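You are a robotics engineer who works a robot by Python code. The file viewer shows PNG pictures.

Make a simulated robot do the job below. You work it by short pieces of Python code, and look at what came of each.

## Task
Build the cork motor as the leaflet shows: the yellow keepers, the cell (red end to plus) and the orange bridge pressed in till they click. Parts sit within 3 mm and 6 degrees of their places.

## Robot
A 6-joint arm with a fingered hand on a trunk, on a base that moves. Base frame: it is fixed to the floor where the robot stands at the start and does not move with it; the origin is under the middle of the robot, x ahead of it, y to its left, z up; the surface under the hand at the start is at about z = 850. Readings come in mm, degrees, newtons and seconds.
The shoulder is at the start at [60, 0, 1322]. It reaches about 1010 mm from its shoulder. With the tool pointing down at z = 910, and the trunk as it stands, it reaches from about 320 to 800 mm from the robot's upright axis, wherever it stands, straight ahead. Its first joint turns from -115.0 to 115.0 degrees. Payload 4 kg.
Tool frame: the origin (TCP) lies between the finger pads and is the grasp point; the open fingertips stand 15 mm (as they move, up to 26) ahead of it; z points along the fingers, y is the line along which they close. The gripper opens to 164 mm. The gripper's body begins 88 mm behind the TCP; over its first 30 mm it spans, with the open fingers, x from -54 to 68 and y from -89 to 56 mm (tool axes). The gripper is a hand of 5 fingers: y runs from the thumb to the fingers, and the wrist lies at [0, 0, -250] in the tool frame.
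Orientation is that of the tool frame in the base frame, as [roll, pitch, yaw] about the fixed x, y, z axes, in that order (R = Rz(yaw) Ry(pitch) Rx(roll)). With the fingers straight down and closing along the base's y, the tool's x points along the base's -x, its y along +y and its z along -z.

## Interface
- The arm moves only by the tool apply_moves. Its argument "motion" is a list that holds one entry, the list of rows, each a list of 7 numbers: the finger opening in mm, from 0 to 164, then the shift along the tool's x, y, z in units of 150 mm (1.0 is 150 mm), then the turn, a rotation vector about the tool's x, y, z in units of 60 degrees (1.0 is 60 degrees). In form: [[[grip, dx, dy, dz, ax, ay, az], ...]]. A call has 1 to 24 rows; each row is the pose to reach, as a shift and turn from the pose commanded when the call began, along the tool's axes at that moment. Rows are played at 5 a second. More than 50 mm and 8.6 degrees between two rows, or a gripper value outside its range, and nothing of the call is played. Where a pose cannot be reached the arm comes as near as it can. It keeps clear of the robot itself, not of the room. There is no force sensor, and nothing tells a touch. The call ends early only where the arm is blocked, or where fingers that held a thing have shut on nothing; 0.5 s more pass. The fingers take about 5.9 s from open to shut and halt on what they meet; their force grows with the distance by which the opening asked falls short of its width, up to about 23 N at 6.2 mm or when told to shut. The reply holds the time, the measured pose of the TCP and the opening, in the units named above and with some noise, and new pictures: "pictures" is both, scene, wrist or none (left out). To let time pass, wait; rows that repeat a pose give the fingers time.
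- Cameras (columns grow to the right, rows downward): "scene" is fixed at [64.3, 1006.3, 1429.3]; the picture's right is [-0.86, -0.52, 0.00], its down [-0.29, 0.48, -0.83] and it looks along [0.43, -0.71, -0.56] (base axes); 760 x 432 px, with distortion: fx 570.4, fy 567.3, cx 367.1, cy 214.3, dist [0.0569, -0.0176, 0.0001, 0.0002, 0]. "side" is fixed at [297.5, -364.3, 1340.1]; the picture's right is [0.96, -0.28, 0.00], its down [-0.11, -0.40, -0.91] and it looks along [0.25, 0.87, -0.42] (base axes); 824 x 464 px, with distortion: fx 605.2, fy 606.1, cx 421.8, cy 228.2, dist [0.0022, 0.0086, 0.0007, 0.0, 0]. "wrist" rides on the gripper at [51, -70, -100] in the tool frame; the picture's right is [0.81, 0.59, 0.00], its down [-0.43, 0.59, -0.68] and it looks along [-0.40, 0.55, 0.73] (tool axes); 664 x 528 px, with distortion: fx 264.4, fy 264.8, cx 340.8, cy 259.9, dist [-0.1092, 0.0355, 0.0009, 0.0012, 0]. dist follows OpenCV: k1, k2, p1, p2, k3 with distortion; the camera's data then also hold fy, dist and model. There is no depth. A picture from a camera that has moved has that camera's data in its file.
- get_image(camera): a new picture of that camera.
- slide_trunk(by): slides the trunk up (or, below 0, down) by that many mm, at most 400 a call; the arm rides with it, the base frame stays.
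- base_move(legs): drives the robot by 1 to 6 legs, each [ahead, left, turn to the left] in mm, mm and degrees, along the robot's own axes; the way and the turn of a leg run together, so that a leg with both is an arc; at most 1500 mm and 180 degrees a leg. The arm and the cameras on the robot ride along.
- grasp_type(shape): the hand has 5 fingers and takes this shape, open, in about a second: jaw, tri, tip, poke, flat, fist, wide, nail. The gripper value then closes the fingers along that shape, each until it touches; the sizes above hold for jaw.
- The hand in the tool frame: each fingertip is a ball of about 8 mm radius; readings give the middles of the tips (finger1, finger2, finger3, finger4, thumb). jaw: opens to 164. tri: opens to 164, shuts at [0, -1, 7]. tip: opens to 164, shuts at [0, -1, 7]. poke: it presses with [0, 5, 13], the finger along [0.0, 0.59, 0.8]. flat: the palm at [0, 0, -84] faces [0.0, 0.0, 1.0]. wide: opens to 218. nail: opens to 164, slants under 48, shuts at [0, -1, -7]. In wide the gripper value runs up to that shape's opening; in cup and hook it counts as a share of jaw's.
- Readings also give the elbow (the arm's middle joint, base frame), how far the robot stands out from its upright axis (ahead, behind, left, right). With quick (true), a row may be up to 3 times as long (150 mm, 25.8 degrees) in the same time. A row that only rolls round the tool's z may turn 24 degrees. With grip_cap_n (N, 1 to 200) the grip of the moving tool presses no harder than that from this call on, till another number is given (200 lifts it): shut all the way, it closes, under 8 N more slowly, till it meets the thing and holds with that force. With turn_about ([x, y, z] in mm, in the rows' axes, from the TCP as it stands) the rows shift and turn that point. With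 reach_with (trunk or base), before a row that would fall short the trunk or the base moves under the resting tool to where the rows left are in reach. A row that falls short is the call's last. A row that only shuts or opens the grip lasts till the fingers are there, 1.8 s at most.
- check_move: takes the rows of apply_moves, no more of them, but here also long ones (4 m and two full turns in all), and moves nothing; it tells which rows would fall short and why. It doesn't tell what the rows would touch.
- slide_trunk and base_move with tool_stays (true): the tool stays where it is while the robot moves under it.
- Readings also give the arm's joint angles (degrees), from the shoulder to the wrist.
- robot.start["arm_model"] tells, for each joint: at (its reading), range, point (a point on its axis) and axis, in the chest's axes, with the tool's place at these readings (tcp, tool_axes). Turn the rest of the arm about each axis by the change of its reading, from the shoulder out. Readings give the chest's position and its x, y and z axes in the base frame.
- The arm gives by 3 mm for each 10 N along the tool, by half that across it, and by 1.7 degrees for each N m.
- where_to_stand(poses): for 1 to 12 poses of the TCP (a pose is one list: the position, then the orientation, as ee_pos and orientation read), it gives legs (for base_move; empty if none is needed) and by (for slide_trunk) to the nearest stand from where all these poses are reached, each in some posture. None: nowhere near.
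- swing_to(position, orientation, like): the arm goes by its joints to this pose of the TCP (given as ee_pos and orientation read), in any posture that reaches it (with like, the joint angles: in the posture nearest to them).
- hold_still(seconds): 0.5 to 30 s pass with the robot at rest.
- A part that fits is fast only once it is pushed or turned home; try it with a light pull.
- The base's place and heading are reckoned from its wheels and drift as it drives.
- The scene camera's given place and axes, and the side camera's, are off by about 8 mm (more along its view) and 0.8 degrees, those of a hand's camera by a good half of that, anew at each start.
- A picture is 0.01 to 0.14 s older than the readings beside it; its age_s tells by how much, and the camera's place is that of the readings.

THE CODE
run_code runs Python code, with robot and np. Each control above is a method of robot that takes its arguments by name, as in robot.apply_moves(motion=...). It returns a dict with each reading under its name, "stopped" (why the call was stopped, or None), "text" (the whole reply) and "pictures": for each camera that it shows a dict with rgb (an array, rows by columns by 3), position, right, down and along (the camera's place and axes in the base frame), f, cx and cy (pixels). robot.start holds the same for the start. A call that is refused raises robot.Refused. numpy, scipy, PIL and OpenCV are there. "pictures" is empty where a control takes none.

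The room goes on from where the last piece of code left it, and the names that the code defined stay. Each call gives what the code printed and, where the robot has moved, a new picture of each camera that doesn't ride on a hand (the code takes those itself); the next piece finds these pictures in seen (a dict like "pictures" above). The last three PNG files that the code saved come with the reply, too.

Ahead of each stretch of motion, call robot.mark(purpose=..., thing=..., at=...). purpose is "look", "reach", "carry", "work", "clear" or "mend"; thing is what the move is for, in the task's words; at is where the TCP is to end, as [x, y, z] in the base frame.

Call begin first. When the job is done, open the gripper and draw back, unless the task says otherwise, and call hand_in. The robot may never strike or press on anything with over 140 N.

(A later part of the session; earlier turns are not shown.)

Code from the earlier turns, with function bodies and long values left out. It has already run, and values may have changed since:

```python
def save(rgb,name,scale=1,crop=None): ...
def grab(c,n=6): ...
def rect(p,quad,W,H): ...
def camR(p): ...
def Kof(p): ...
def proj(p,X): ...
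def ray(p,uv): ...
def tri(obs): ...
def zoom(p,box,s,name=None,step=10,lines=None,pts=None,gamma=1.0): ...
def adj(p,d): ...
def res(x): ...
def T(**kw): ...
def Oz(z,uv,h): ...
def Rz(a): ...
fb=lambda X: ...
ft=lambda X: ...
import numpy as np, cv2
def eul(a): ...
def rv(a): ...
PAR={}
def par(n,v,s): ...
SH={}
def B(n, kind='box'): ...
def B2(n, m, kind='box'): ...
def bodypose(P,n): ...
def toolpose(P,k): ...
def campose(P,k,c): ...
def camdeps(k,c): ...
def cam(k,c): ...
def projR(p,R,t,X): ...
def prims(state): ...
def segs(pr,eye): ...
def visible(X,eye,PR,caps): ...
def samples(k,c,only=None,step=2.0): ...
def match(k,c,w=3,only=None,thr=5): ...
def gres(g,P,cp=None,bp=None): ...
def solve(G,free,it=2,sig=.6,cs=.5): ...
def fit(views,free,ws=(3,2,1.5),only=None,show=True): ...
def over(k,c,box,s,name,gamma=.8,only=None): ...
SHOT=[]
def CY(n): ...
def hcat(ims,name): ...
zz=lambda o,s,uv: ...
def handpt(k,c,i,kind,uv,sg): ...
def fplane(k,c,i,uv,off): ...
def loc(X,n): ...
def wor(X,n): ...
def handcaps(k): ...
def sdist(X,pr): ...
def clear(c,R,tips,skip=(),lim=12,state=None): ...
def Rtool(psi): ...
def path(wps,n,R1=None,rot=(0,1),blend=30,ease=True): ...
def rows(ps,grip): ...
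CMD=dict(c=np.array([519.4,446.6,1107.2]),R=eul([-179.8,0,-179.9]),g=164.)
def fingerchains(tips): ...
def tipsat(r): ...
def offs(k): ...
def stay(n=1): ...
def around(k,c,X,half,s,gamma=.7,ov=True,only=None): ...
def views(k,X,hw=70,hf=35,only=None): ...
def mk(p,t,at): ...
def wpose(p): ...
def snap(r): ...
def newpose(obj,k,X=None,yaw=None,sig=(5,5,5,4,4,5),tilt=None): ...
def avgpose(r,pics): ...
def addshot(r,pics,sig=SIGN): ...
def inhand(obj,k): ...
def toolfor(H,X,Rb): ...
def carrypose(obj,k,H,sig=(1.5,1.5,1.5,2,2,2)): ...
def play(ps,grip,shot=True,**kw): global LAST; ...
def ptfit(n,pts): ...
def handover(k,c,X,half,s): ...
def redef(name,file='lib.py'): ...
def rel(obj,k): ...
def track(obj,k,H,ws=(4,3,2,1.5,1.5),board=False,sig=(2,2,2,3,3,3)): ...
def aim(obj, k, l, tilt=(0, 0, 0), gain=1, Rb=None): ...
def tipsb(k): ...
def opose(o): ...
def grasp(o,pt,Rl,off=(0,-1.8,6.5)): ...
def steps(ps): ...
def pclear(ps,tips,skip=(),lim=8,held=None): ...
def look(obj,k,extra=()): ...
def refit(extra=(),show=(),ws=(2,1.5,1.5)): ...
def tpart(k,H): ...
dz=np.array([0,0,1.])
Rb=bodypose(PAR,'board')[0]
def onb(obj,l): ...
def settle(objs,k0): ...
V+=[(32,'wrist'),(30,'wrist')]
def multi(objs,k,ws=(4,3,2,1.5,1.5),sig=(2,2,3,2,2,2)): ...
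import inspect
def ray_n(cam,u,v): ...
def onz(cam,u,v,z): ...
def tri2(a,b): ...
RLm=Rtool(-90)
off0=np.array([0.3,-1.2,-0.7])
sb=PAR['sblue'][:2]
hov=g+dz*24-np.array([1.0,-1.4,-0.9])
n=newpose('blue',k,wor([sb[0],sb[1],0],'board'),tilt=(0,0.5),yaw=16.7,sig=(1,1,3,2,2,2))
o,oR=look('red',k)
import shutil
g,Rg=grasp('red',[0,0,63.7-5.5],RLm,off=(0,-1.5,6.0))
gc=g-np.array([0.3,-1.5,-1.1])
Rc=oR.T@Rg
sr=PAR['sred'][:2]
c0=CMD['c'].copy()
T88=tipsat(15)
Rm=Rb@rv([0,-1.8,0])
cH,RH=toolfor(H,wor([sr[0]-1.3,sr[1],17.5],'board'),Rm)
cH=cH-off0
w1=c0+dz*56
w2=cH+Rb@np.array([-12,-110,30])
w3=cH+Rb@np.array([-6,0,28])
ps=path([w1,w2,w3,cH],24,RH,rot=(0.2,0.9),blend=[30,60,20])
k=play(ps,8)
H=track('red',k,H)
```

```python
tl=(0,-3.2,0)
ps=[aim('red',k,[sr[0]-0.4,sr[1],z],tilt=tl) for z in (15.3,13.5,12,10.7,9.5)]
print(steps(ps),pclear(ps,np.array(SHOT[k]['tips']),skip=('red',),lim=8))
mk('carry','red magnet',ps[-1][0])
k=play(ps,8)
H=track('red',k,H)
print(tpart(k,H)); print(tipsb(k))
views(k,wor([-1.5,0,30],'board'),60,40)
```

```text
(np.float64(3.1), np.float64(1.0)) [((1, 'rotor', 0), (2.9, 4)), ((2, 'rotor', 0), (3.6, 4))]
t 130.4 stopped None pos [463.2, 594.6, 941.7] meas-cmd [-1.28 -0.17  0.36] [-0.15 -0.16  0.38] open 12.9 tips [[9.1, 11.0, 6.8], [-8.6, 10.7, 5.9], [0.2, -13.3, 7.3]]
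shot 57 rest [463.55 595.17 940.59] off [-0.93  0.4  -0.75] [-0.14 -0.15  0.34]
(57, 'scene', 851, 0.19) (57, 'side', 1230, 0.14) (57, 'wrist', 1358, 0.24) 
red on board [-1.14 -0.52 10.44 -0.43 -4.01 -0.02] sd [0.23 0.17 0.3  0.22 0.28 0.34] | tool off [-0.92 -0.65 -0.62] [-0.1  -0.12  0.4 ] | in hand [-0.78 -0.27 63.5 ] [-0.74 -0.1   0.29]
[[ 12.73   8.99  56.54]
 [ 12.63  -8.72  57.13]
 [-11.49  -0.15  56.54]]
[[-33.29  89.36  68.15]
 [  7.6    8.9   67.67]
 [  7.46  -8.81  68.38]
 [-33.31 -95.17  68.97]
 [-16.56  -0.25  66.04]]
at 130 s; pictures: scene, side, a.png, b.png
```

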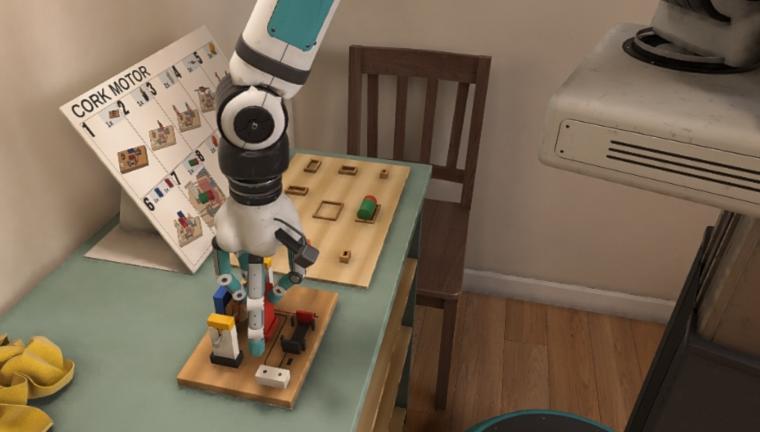

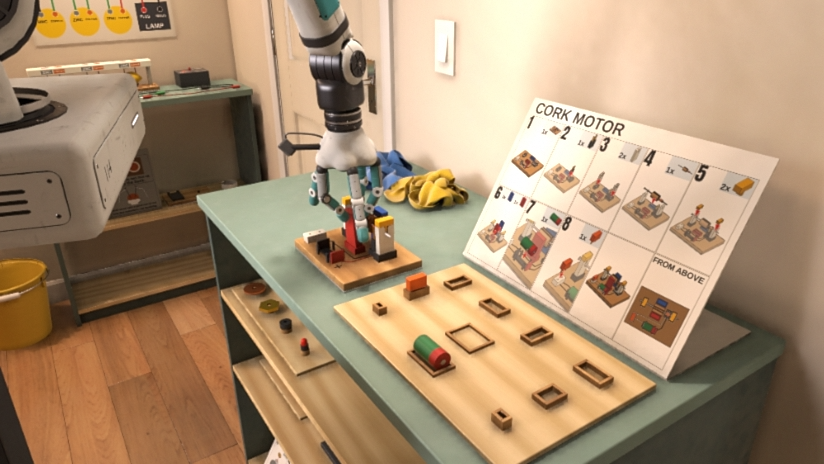

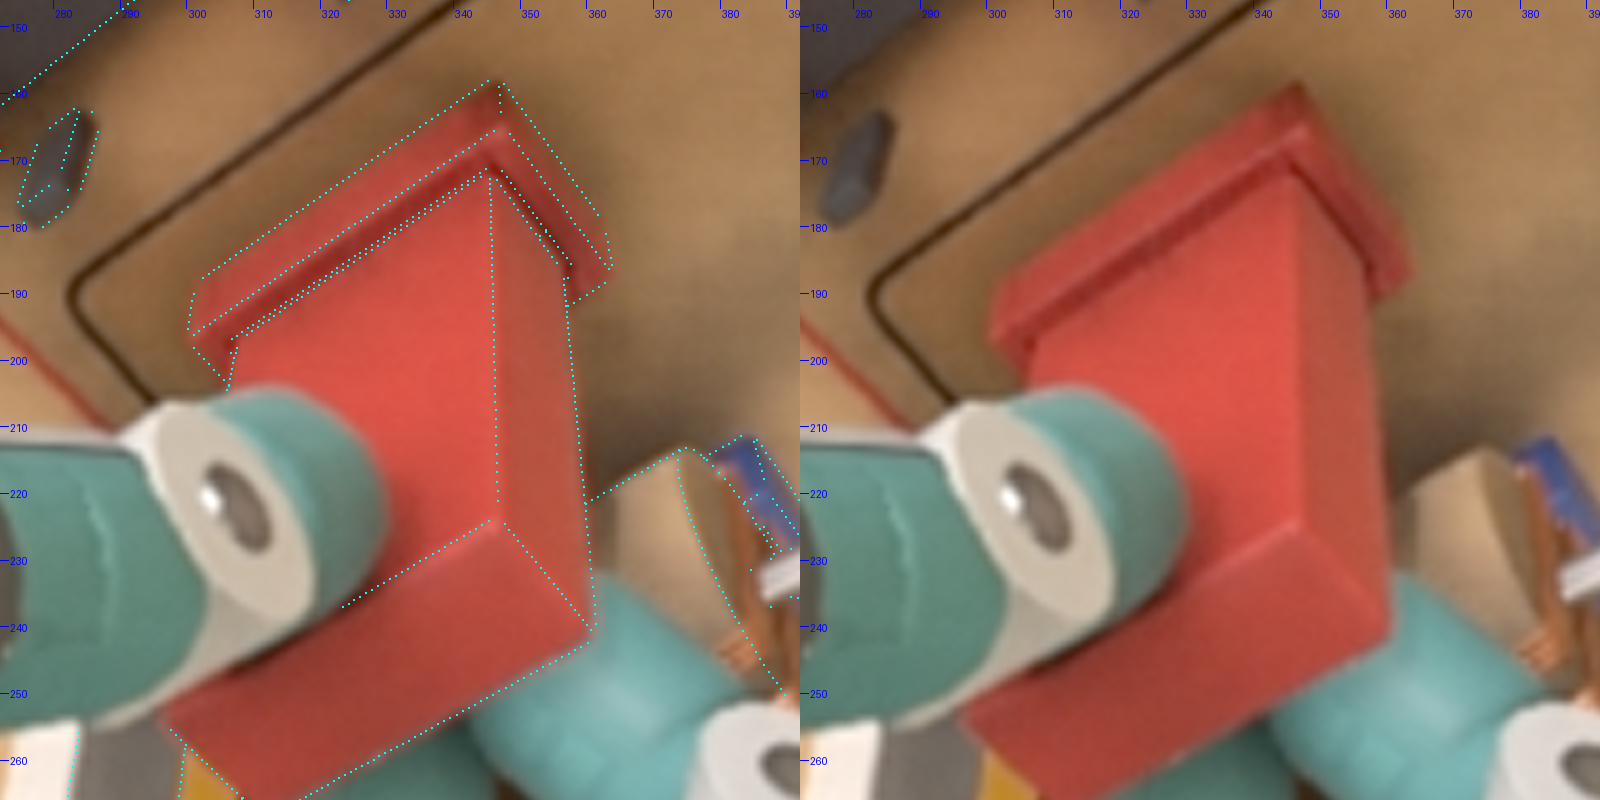

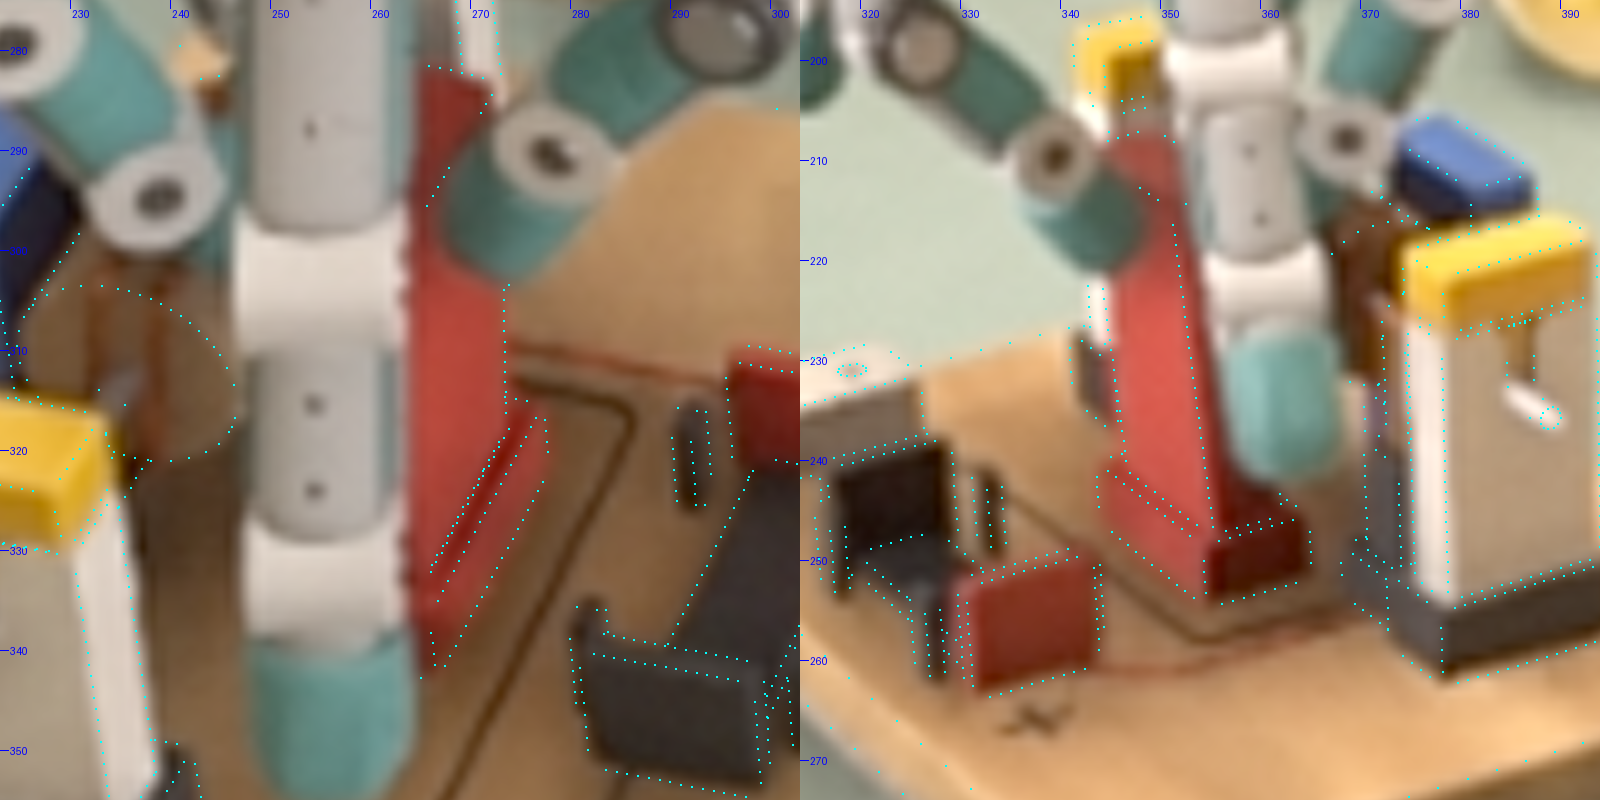

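```python
ps=[aim('red',k,[sr[0],sr[1],z],tilt=(0,-3.6,0)) for z in (9.7,8.2,6.7)]
print(steps(ps),pclear(ps,np.array(SHOT[k]['tips']),skip=('red',),lim=8))
mk('carry','red magnet',ps[-1][0])
k=play(ps,8)
H=track('red',k,H)
print(tpart(k,H)); print(tipsb(k))
views(k,wor([-1.5,0,30],'board'),60,40)
```

```text
(np.float64(1.5), np.float64(0.6)) [((1, 'rotor', 0), (0.2, 2)), ((2, 'rotor', 0), (0.8, 2))]
t 131.4 stopped None pos [462.8, 593.3, 936.7] meas-cmd [-1.65 -1.32 -0.91] [ 0.07 -0.31  0.25] open 12.9 tips [[9.1, 11.0, 6.8], [-7.4, 11.0, 5.4], [0.2, -13.3, 7.3]]
shot 58 rest [463.32 593.62 936.62] off [-1.13 -1.   -0.99] [ 0.03 -0.34  0.32]
(58, 'scene', 835, 0.21) (58, 'side', 1224, 0.14) (58, 'wrist', 1372, 0.26) 
red on board [-0.73 -0.62  6.48 -0.25 -5.07 -0.39] sd [0.31 0.18 0.32 0.23 0.38 0.34] | tool off [-1.21 -0.98 -1.06] [ 0.01 -0.38  0.36] | in hand [-1.02  0.73 63.33] [-1.19 -0.29  0.33]
[[ 12.83   9.02  56.19]
 [ 13.16  -7.51  57.21]
 [-11.32  -0.28  56.65]]
[[-33.74  89.03  64.77]
 [  7.15   8.58  63.55]
 [  7.27  -7.95  64.65]
 [-33.78 -95.49  64.1 ]
 [-17.02  -0.56  61.91]]
at 131 s; pictures: scene, side, a.png, b.png
```

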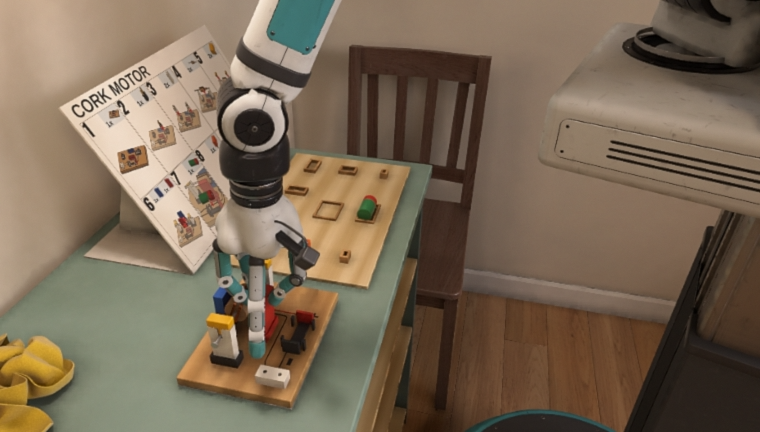

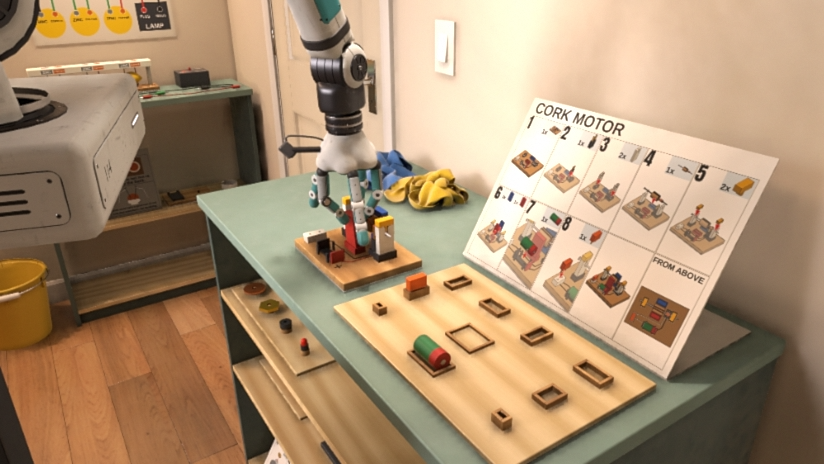

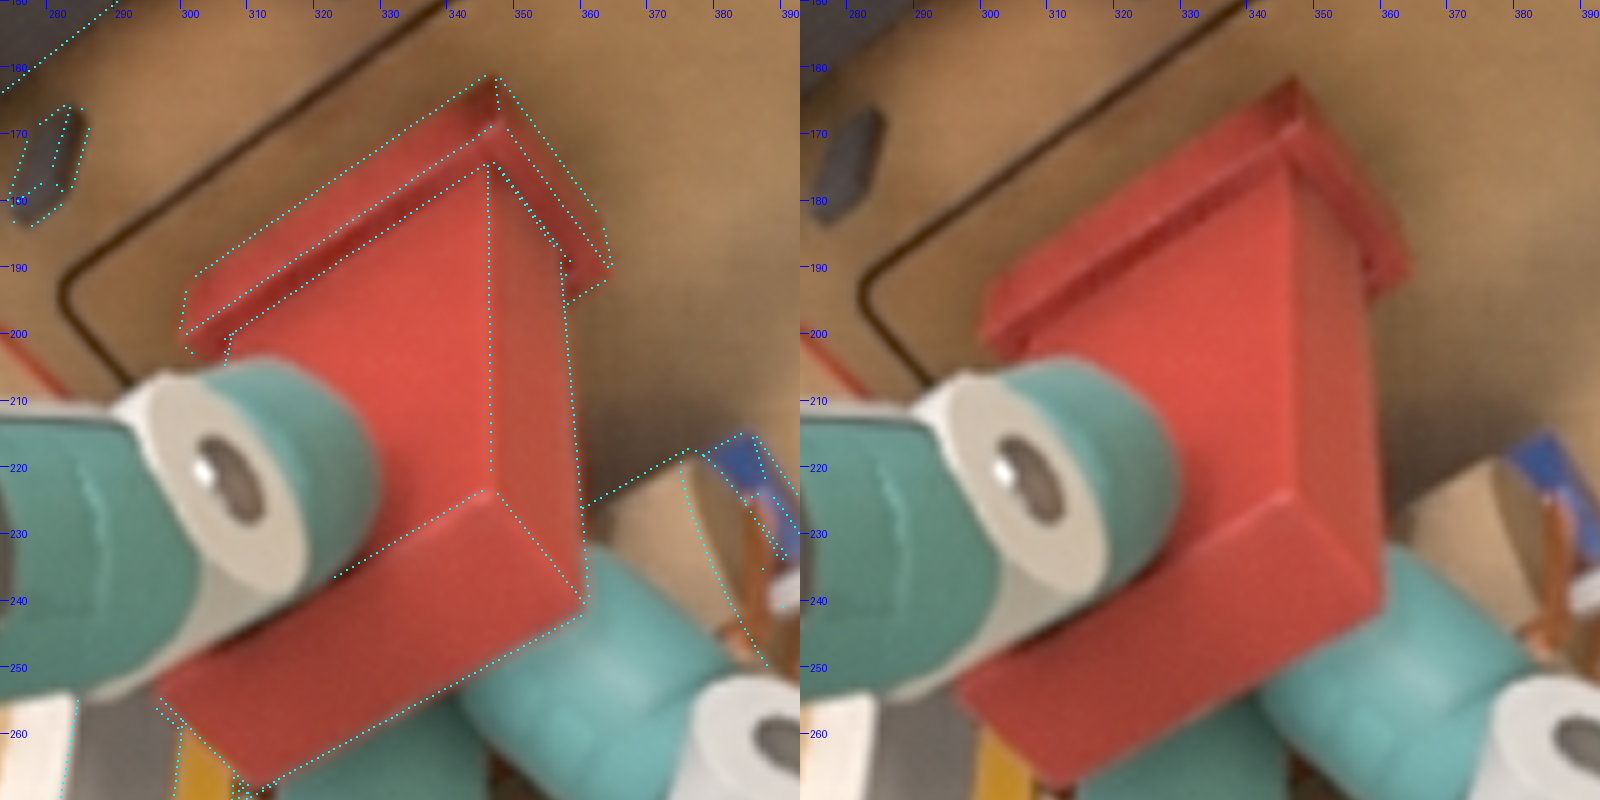

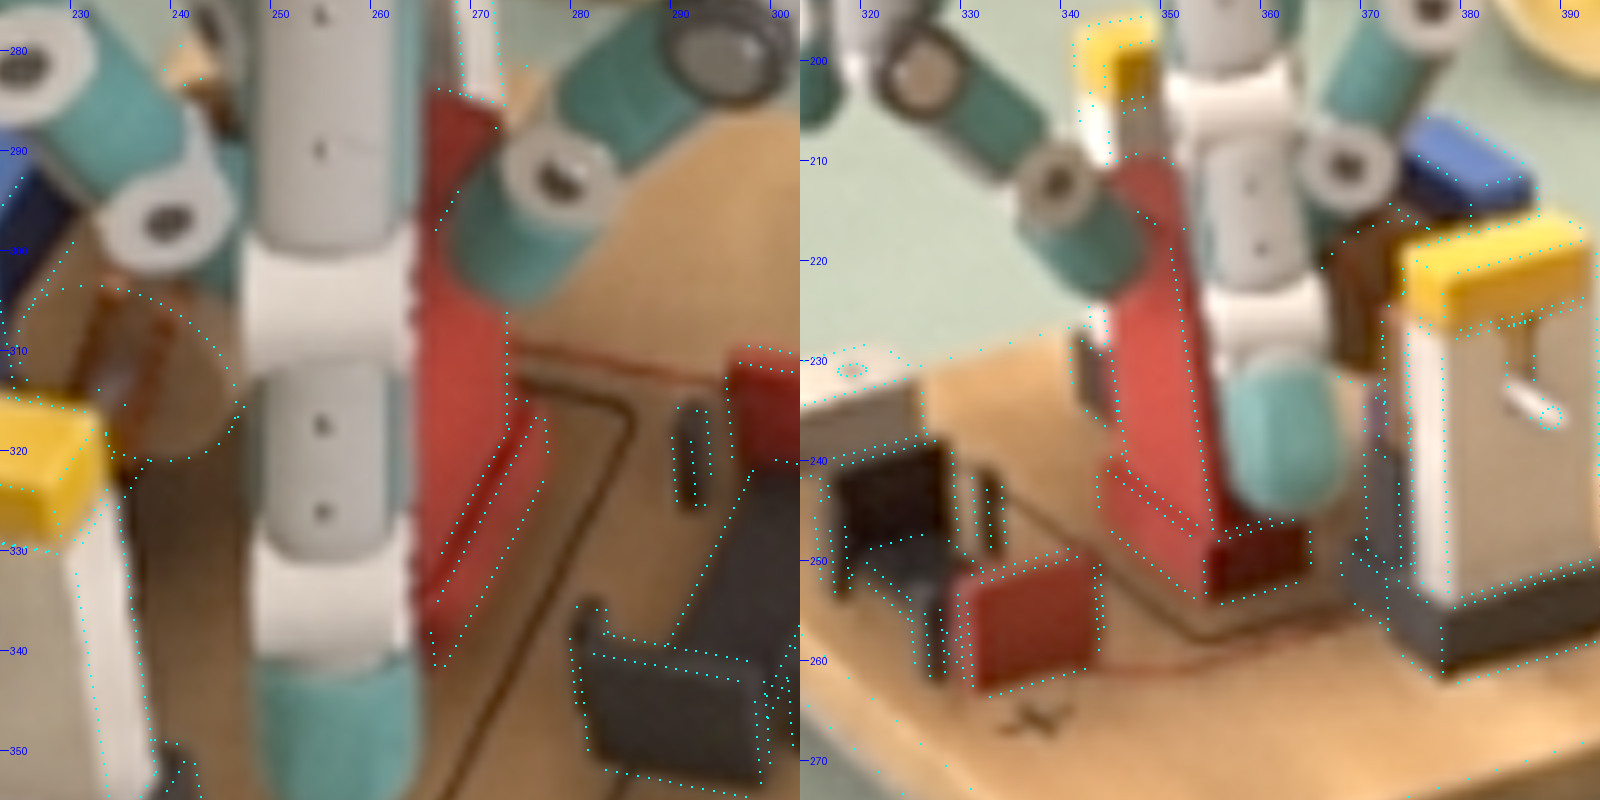

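```python
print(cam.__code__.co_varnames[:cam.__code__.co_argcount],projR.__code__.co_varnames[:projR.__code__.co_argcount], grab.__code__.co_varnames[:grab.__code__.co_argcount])
cp=campose(PAR,k,'scene'); print(type(cp), [np.shape(x) for x in cp] if isinstance(cp,tuple) else cp.keys())
cc=cam(PAR,k,'scene'); print(type(cc), cc.keys() if isinstance(cc,dict) else [np.shape(x) for x in cc])
```

```text
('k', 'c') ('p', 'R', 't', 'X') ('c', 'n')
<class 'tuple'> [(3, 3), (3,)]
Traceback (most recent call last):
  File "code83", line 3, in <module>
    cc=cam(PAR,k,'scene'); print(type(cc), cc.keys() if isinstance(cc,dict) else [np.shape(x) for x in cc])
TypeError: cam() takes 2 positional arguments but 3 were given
at 131 s; pictures: none, as the robot has not moved
```

```python
import cv2
from PIL import Image
def pj(k,c,X):
    R,t=campose(PAR,k,c); out=projR(SHOT[k]['pics'][c],R,t,np.atleast_2d(X))
    return out[0] if isinstance(out,tuple) else out
def plane(k,c,O,ex,ey,h=18,n=400,gamma=0.6):
    g_=np.linspace(-h,h,n); A,Bv=np.meshgrid(g_,-g_)
    X_=O+A.reshape(-1,1)*ex+Bv.reshape(-1,1)*ey
    uv=pj(k,c,X_)[:,:2].reshape(n,n,2).astype(np.float32)
    im=cv2.remap(np.asarray(SHOT[k]['pics'][c]['rgb']).astype(np.float32),uv[...,0],uv[...,1],cv2.INTER_CUBIC)
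    m=np.percentile(im[n//4:3*n//4,n//4:3*n//4],99)
    im=(255*(np.clip(im/m/1.2,0,1))**gamma).astype(np.uint8)
    im[::6,n//2]=(0,255,255); im[n//2,::6]=(0,255,255)
    return im
def endface(k,c,sgn=1):
    R,t=bodypose(PAR,SHOT[k]['state']['rotor'][1])
    return plane(k,c,t+Rb[:,1]*22.5*sgn,Rb[:,0],dz)
r1=np.hstack([endface(kk,'scene') for kk in (0,54,57,58)])
r2=np.hstack([endface(kk,'wrist') for kk in (24,53,57,58)])
Image.fromarray(np.vstack([r1,r2])).save('a.png')
```

```text
at 131 s; pictures: a.png
```

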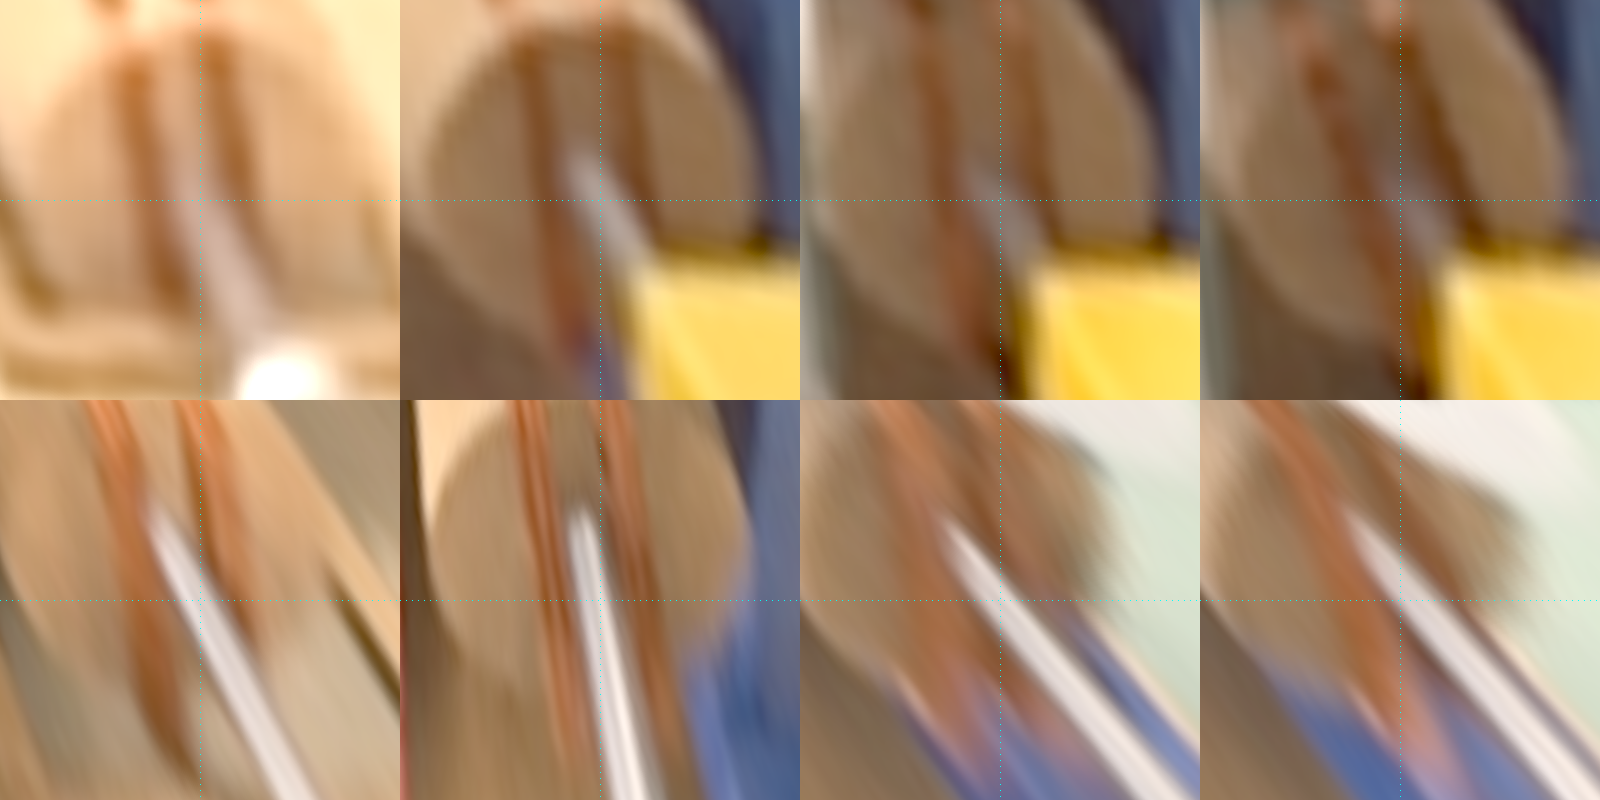

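```python
c0=CMD['c'].copy(); R_=CMD['R'].copy()
ps=[(c0+Rb@np.array(d),R_) for d in ([0,0,0.6],[-0.3,0,1.4],[-0.5,0,2.7],[-0.5,0,3.9])]
mk('clear','red magnet',ps[-1][0])
k=play(ps,[13,18,22,22])
newpose('red',k,wor([sr[0],sr[1],0.5],'board'),tilt=(0,-3),yaw=16.7)
multi(['red','rotor'],k)
print(tipsb(k))
Image.fromarray(np.hstack([endface(kk,'scene') for kk in (54,58,k)])).save('c.png')
views(k,wor([-1.5,0,30],'board'),60,40)
```

```text
t 133.0 stopped None pos [464.8, 593.2, 941.1] meas-cmd [ 0.83 -1.28 -0.41] [ 0.07 -0.31  0.25] open 22.0 tips [[11.6, 16.3, 7.7], [-11.7, 15.1, 6.4], [-0.3, -18.4, 6.8]]
shot 59 rest [464.61 593.25 941.55] off [ 0.64 -1.23  0.04] [-0.01 -0.31  0.29]
red [-0.26  0.    0.81 -0.41 -2.41 -1.35]
rotor [26.1   1.3  48.69  0.35  0.29 -0.18]
tool off [-0.96 -1.26 -0.36]
[[-35.3   90.84  71.36]
 [ 12.1   10.8   67.48]
 [ 11.11 -12.53  68.33]
 [-34.21 -98.05  69.3 ]
 [-22.47  -1.46  66.8 ]]
at 133 s; pictures: scene, side, c.png, a.png, b.png
```

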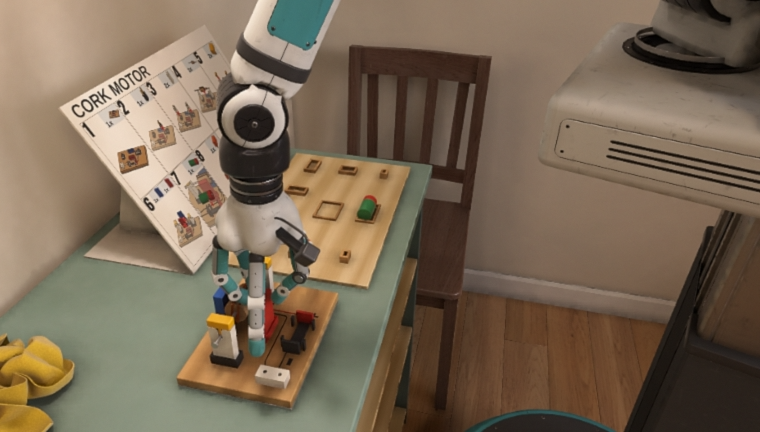

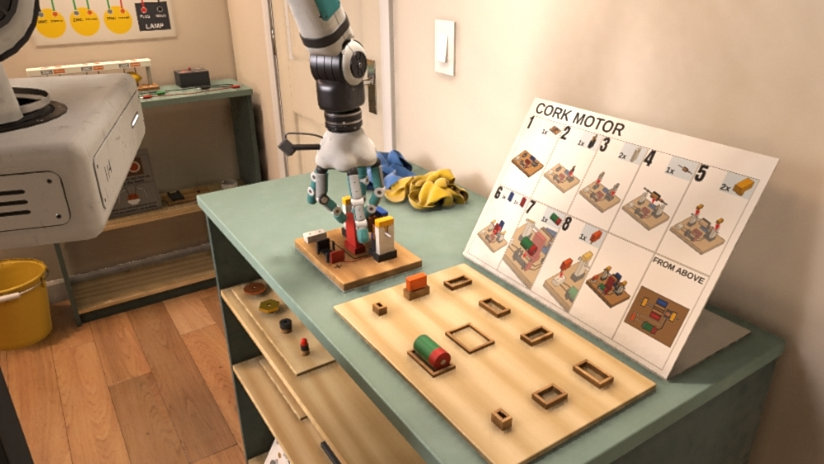

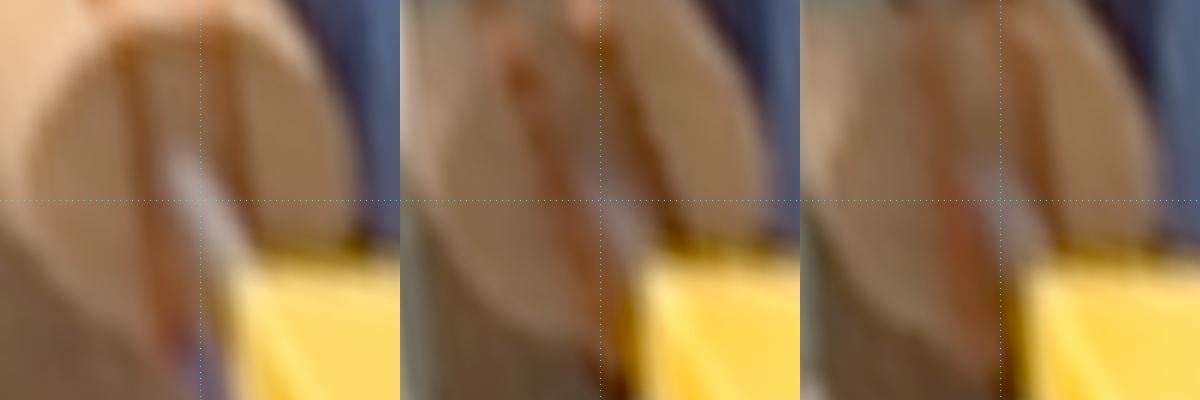

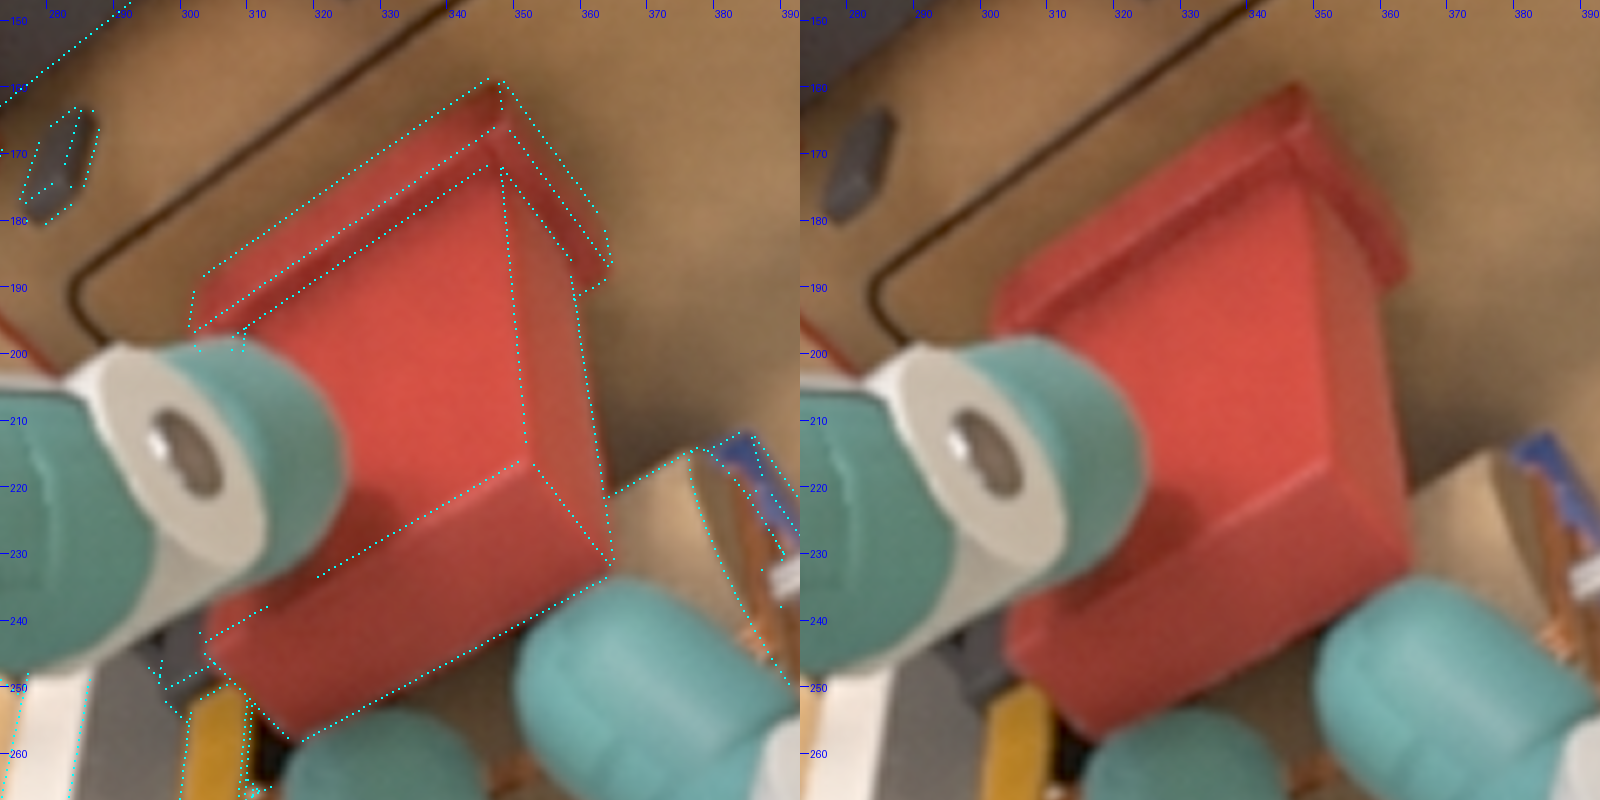

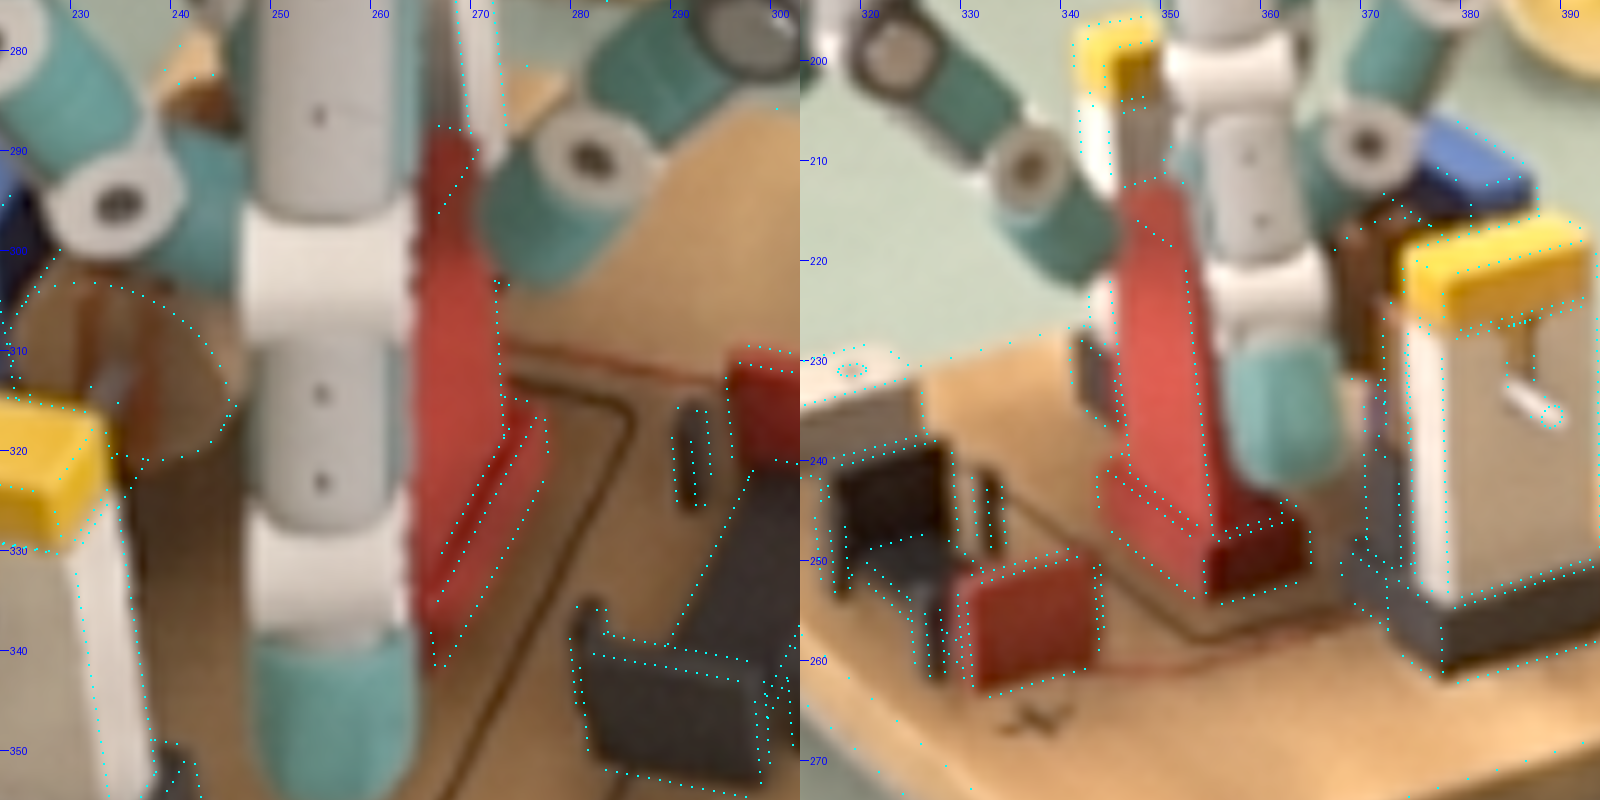

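```python
for i,(kind,deps,fn) in enumerate(SH['board']): print(i,kind,deps,[np.round(np.array(x,float),2) for x in fn(PAR)])
for i,(kind,deps,fn) in enumerate(SH['tray']): print(i,kind,deps,[np.round(np.array(x,float),2) for x in fn(PAR)])
print(PAR['cell_0'],loc(PAR['cell_0'][:3],'tray'),[fn(PAR) for _,_,fn in SH['cell']])
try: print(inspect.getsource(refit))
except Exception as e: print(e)
print(V)
Xh=wor([-48.4,0,10],'board')
ims=[around(58,'wrist',Xh,70,5.7,0.7,False),around(52,'wrist',Xh,70,5.7,0.7,False)]
print(type(ims[0]))
hcat(ims,'a.png') if hcat.__code__.co_argcount>1 else hcat(ims).save('a.png')
ims=[around(54,'scene',Xh,35,11.4,0.7,False),around(54,'side',Xh,25,16,0.7,False)]
hcat(ims,'b.png') if hcat.__code__.co_argcount>1 else hcat(ims).save('b.png')
print(fingerchains(tipsat(24)))
```

```text
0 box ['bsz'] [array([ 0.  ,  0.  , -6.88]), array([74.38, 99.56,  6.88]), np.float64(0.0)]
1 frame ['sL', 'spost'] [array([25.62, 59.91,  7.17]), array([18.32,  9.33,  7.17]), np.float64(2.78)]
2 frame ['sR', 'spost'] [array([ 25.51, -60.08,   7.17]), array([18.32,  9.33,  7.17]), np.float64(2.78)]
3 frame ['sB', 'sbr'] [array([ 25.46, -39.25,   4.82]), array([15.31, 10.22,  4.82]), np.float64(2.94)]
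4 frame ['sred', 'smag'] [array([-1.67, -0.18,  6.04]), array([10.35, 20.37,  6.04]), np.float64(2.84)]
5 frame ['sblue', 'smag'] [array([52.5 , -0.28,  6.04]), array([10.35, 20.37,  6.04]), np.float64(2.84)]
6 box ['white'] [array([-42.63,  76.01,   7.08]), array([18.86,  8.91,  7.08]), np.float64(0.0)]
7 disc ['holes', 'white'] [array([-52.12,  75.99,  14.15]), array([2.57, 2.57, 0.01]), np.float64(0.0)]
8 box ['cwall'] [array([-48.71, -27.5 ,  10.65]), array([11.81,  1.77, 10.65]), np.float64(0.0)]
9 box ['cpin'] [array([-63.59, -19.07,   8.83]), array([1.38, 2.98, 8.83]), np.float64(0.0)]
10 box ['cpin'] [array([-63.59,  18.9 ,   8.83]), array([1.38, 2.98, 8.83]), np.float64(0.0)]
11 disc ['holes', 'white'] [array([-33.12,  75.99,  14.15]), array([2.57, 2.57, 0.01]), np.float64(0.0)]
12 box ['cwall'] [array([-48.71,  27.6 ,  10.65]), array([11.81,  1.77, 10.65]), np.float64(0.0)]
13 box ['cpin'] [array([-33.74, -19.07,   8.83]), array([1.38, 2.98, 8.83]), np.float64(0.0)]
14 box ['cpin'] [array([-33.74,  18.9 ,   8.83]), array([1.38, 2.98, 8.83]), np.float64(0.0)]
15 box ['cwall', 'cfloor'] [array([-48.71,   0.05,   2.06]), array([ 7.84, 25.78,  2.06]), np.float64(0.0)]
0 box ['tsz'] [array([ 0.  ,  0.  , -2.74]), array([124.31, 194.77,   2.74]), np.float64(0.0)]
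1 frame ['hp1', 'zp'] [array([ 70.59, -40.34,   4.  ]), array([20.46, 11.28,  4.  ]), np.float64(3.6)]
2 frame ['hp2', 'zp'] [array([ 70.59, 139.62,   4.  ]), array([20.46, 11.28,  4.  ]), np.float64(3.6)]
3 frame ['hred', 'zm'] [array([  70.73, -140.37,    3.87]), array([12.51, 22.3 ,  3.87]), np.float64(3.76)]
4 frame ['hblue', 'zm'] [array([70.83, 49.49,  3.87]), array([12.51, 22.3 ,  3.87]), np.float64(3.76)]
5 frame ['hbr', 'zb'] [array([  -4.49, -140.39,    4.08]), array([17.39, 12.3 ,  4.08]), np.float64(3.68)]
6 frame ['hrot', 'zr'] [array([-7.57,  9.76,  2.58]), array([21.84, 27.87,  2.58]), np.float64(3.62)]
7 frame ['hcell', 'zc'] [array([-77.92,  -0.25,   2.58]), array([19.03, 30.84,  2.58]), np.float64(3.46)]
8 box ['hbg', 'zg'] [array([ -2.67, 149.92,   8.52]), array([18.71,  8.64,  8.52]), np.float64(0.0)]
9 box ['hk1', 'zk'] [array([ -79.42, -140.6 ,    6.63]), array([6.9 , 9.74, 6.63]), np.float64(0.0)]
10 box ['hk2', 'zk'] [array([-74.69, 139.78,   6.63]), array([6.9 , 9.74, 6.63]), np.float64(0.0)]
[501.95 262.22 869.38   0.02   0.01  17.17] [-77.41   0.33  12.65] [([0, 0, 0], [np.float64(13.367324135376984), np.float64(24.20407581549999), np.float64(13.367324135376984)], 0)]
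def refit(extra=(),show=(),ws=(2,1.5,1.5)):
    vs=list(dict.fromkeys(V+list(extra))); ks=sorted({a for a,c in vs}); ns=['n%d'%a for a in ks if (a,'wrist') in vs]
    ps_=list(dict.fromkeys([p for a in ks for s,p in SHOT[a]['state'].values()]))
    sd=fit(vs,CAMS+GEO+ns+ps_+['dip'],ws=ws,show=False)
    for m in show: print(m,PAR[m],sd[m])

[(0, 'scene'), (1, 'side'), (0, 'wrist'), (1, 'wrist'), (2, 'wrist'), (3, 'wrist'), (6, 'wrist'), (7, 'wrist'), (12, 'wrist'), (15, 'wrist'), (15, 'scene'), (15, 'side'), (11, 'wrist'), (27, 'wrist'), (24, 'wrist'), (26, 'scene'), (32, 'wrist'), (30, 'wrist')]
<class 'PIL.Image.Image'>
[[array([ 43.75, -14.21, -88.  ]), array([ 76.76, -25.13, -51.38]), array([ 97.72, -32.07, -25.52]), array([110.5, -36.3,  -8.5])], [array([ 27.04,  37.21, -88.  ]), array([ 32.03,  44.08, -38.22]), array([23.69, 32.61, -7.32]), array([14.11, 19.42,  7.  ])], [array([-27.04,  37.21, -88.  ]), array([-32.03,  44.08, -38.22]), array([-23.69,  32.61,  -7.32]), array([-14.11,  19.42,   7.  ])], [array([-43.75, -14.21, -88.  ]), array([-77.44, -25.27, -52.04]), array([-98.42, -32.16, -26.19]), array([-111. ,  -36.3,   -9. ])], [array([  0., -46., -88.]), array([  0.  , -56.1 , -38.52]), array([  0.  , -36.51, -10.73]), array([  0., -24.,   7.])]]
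at 133 s; pictures: a.png, b.png
```

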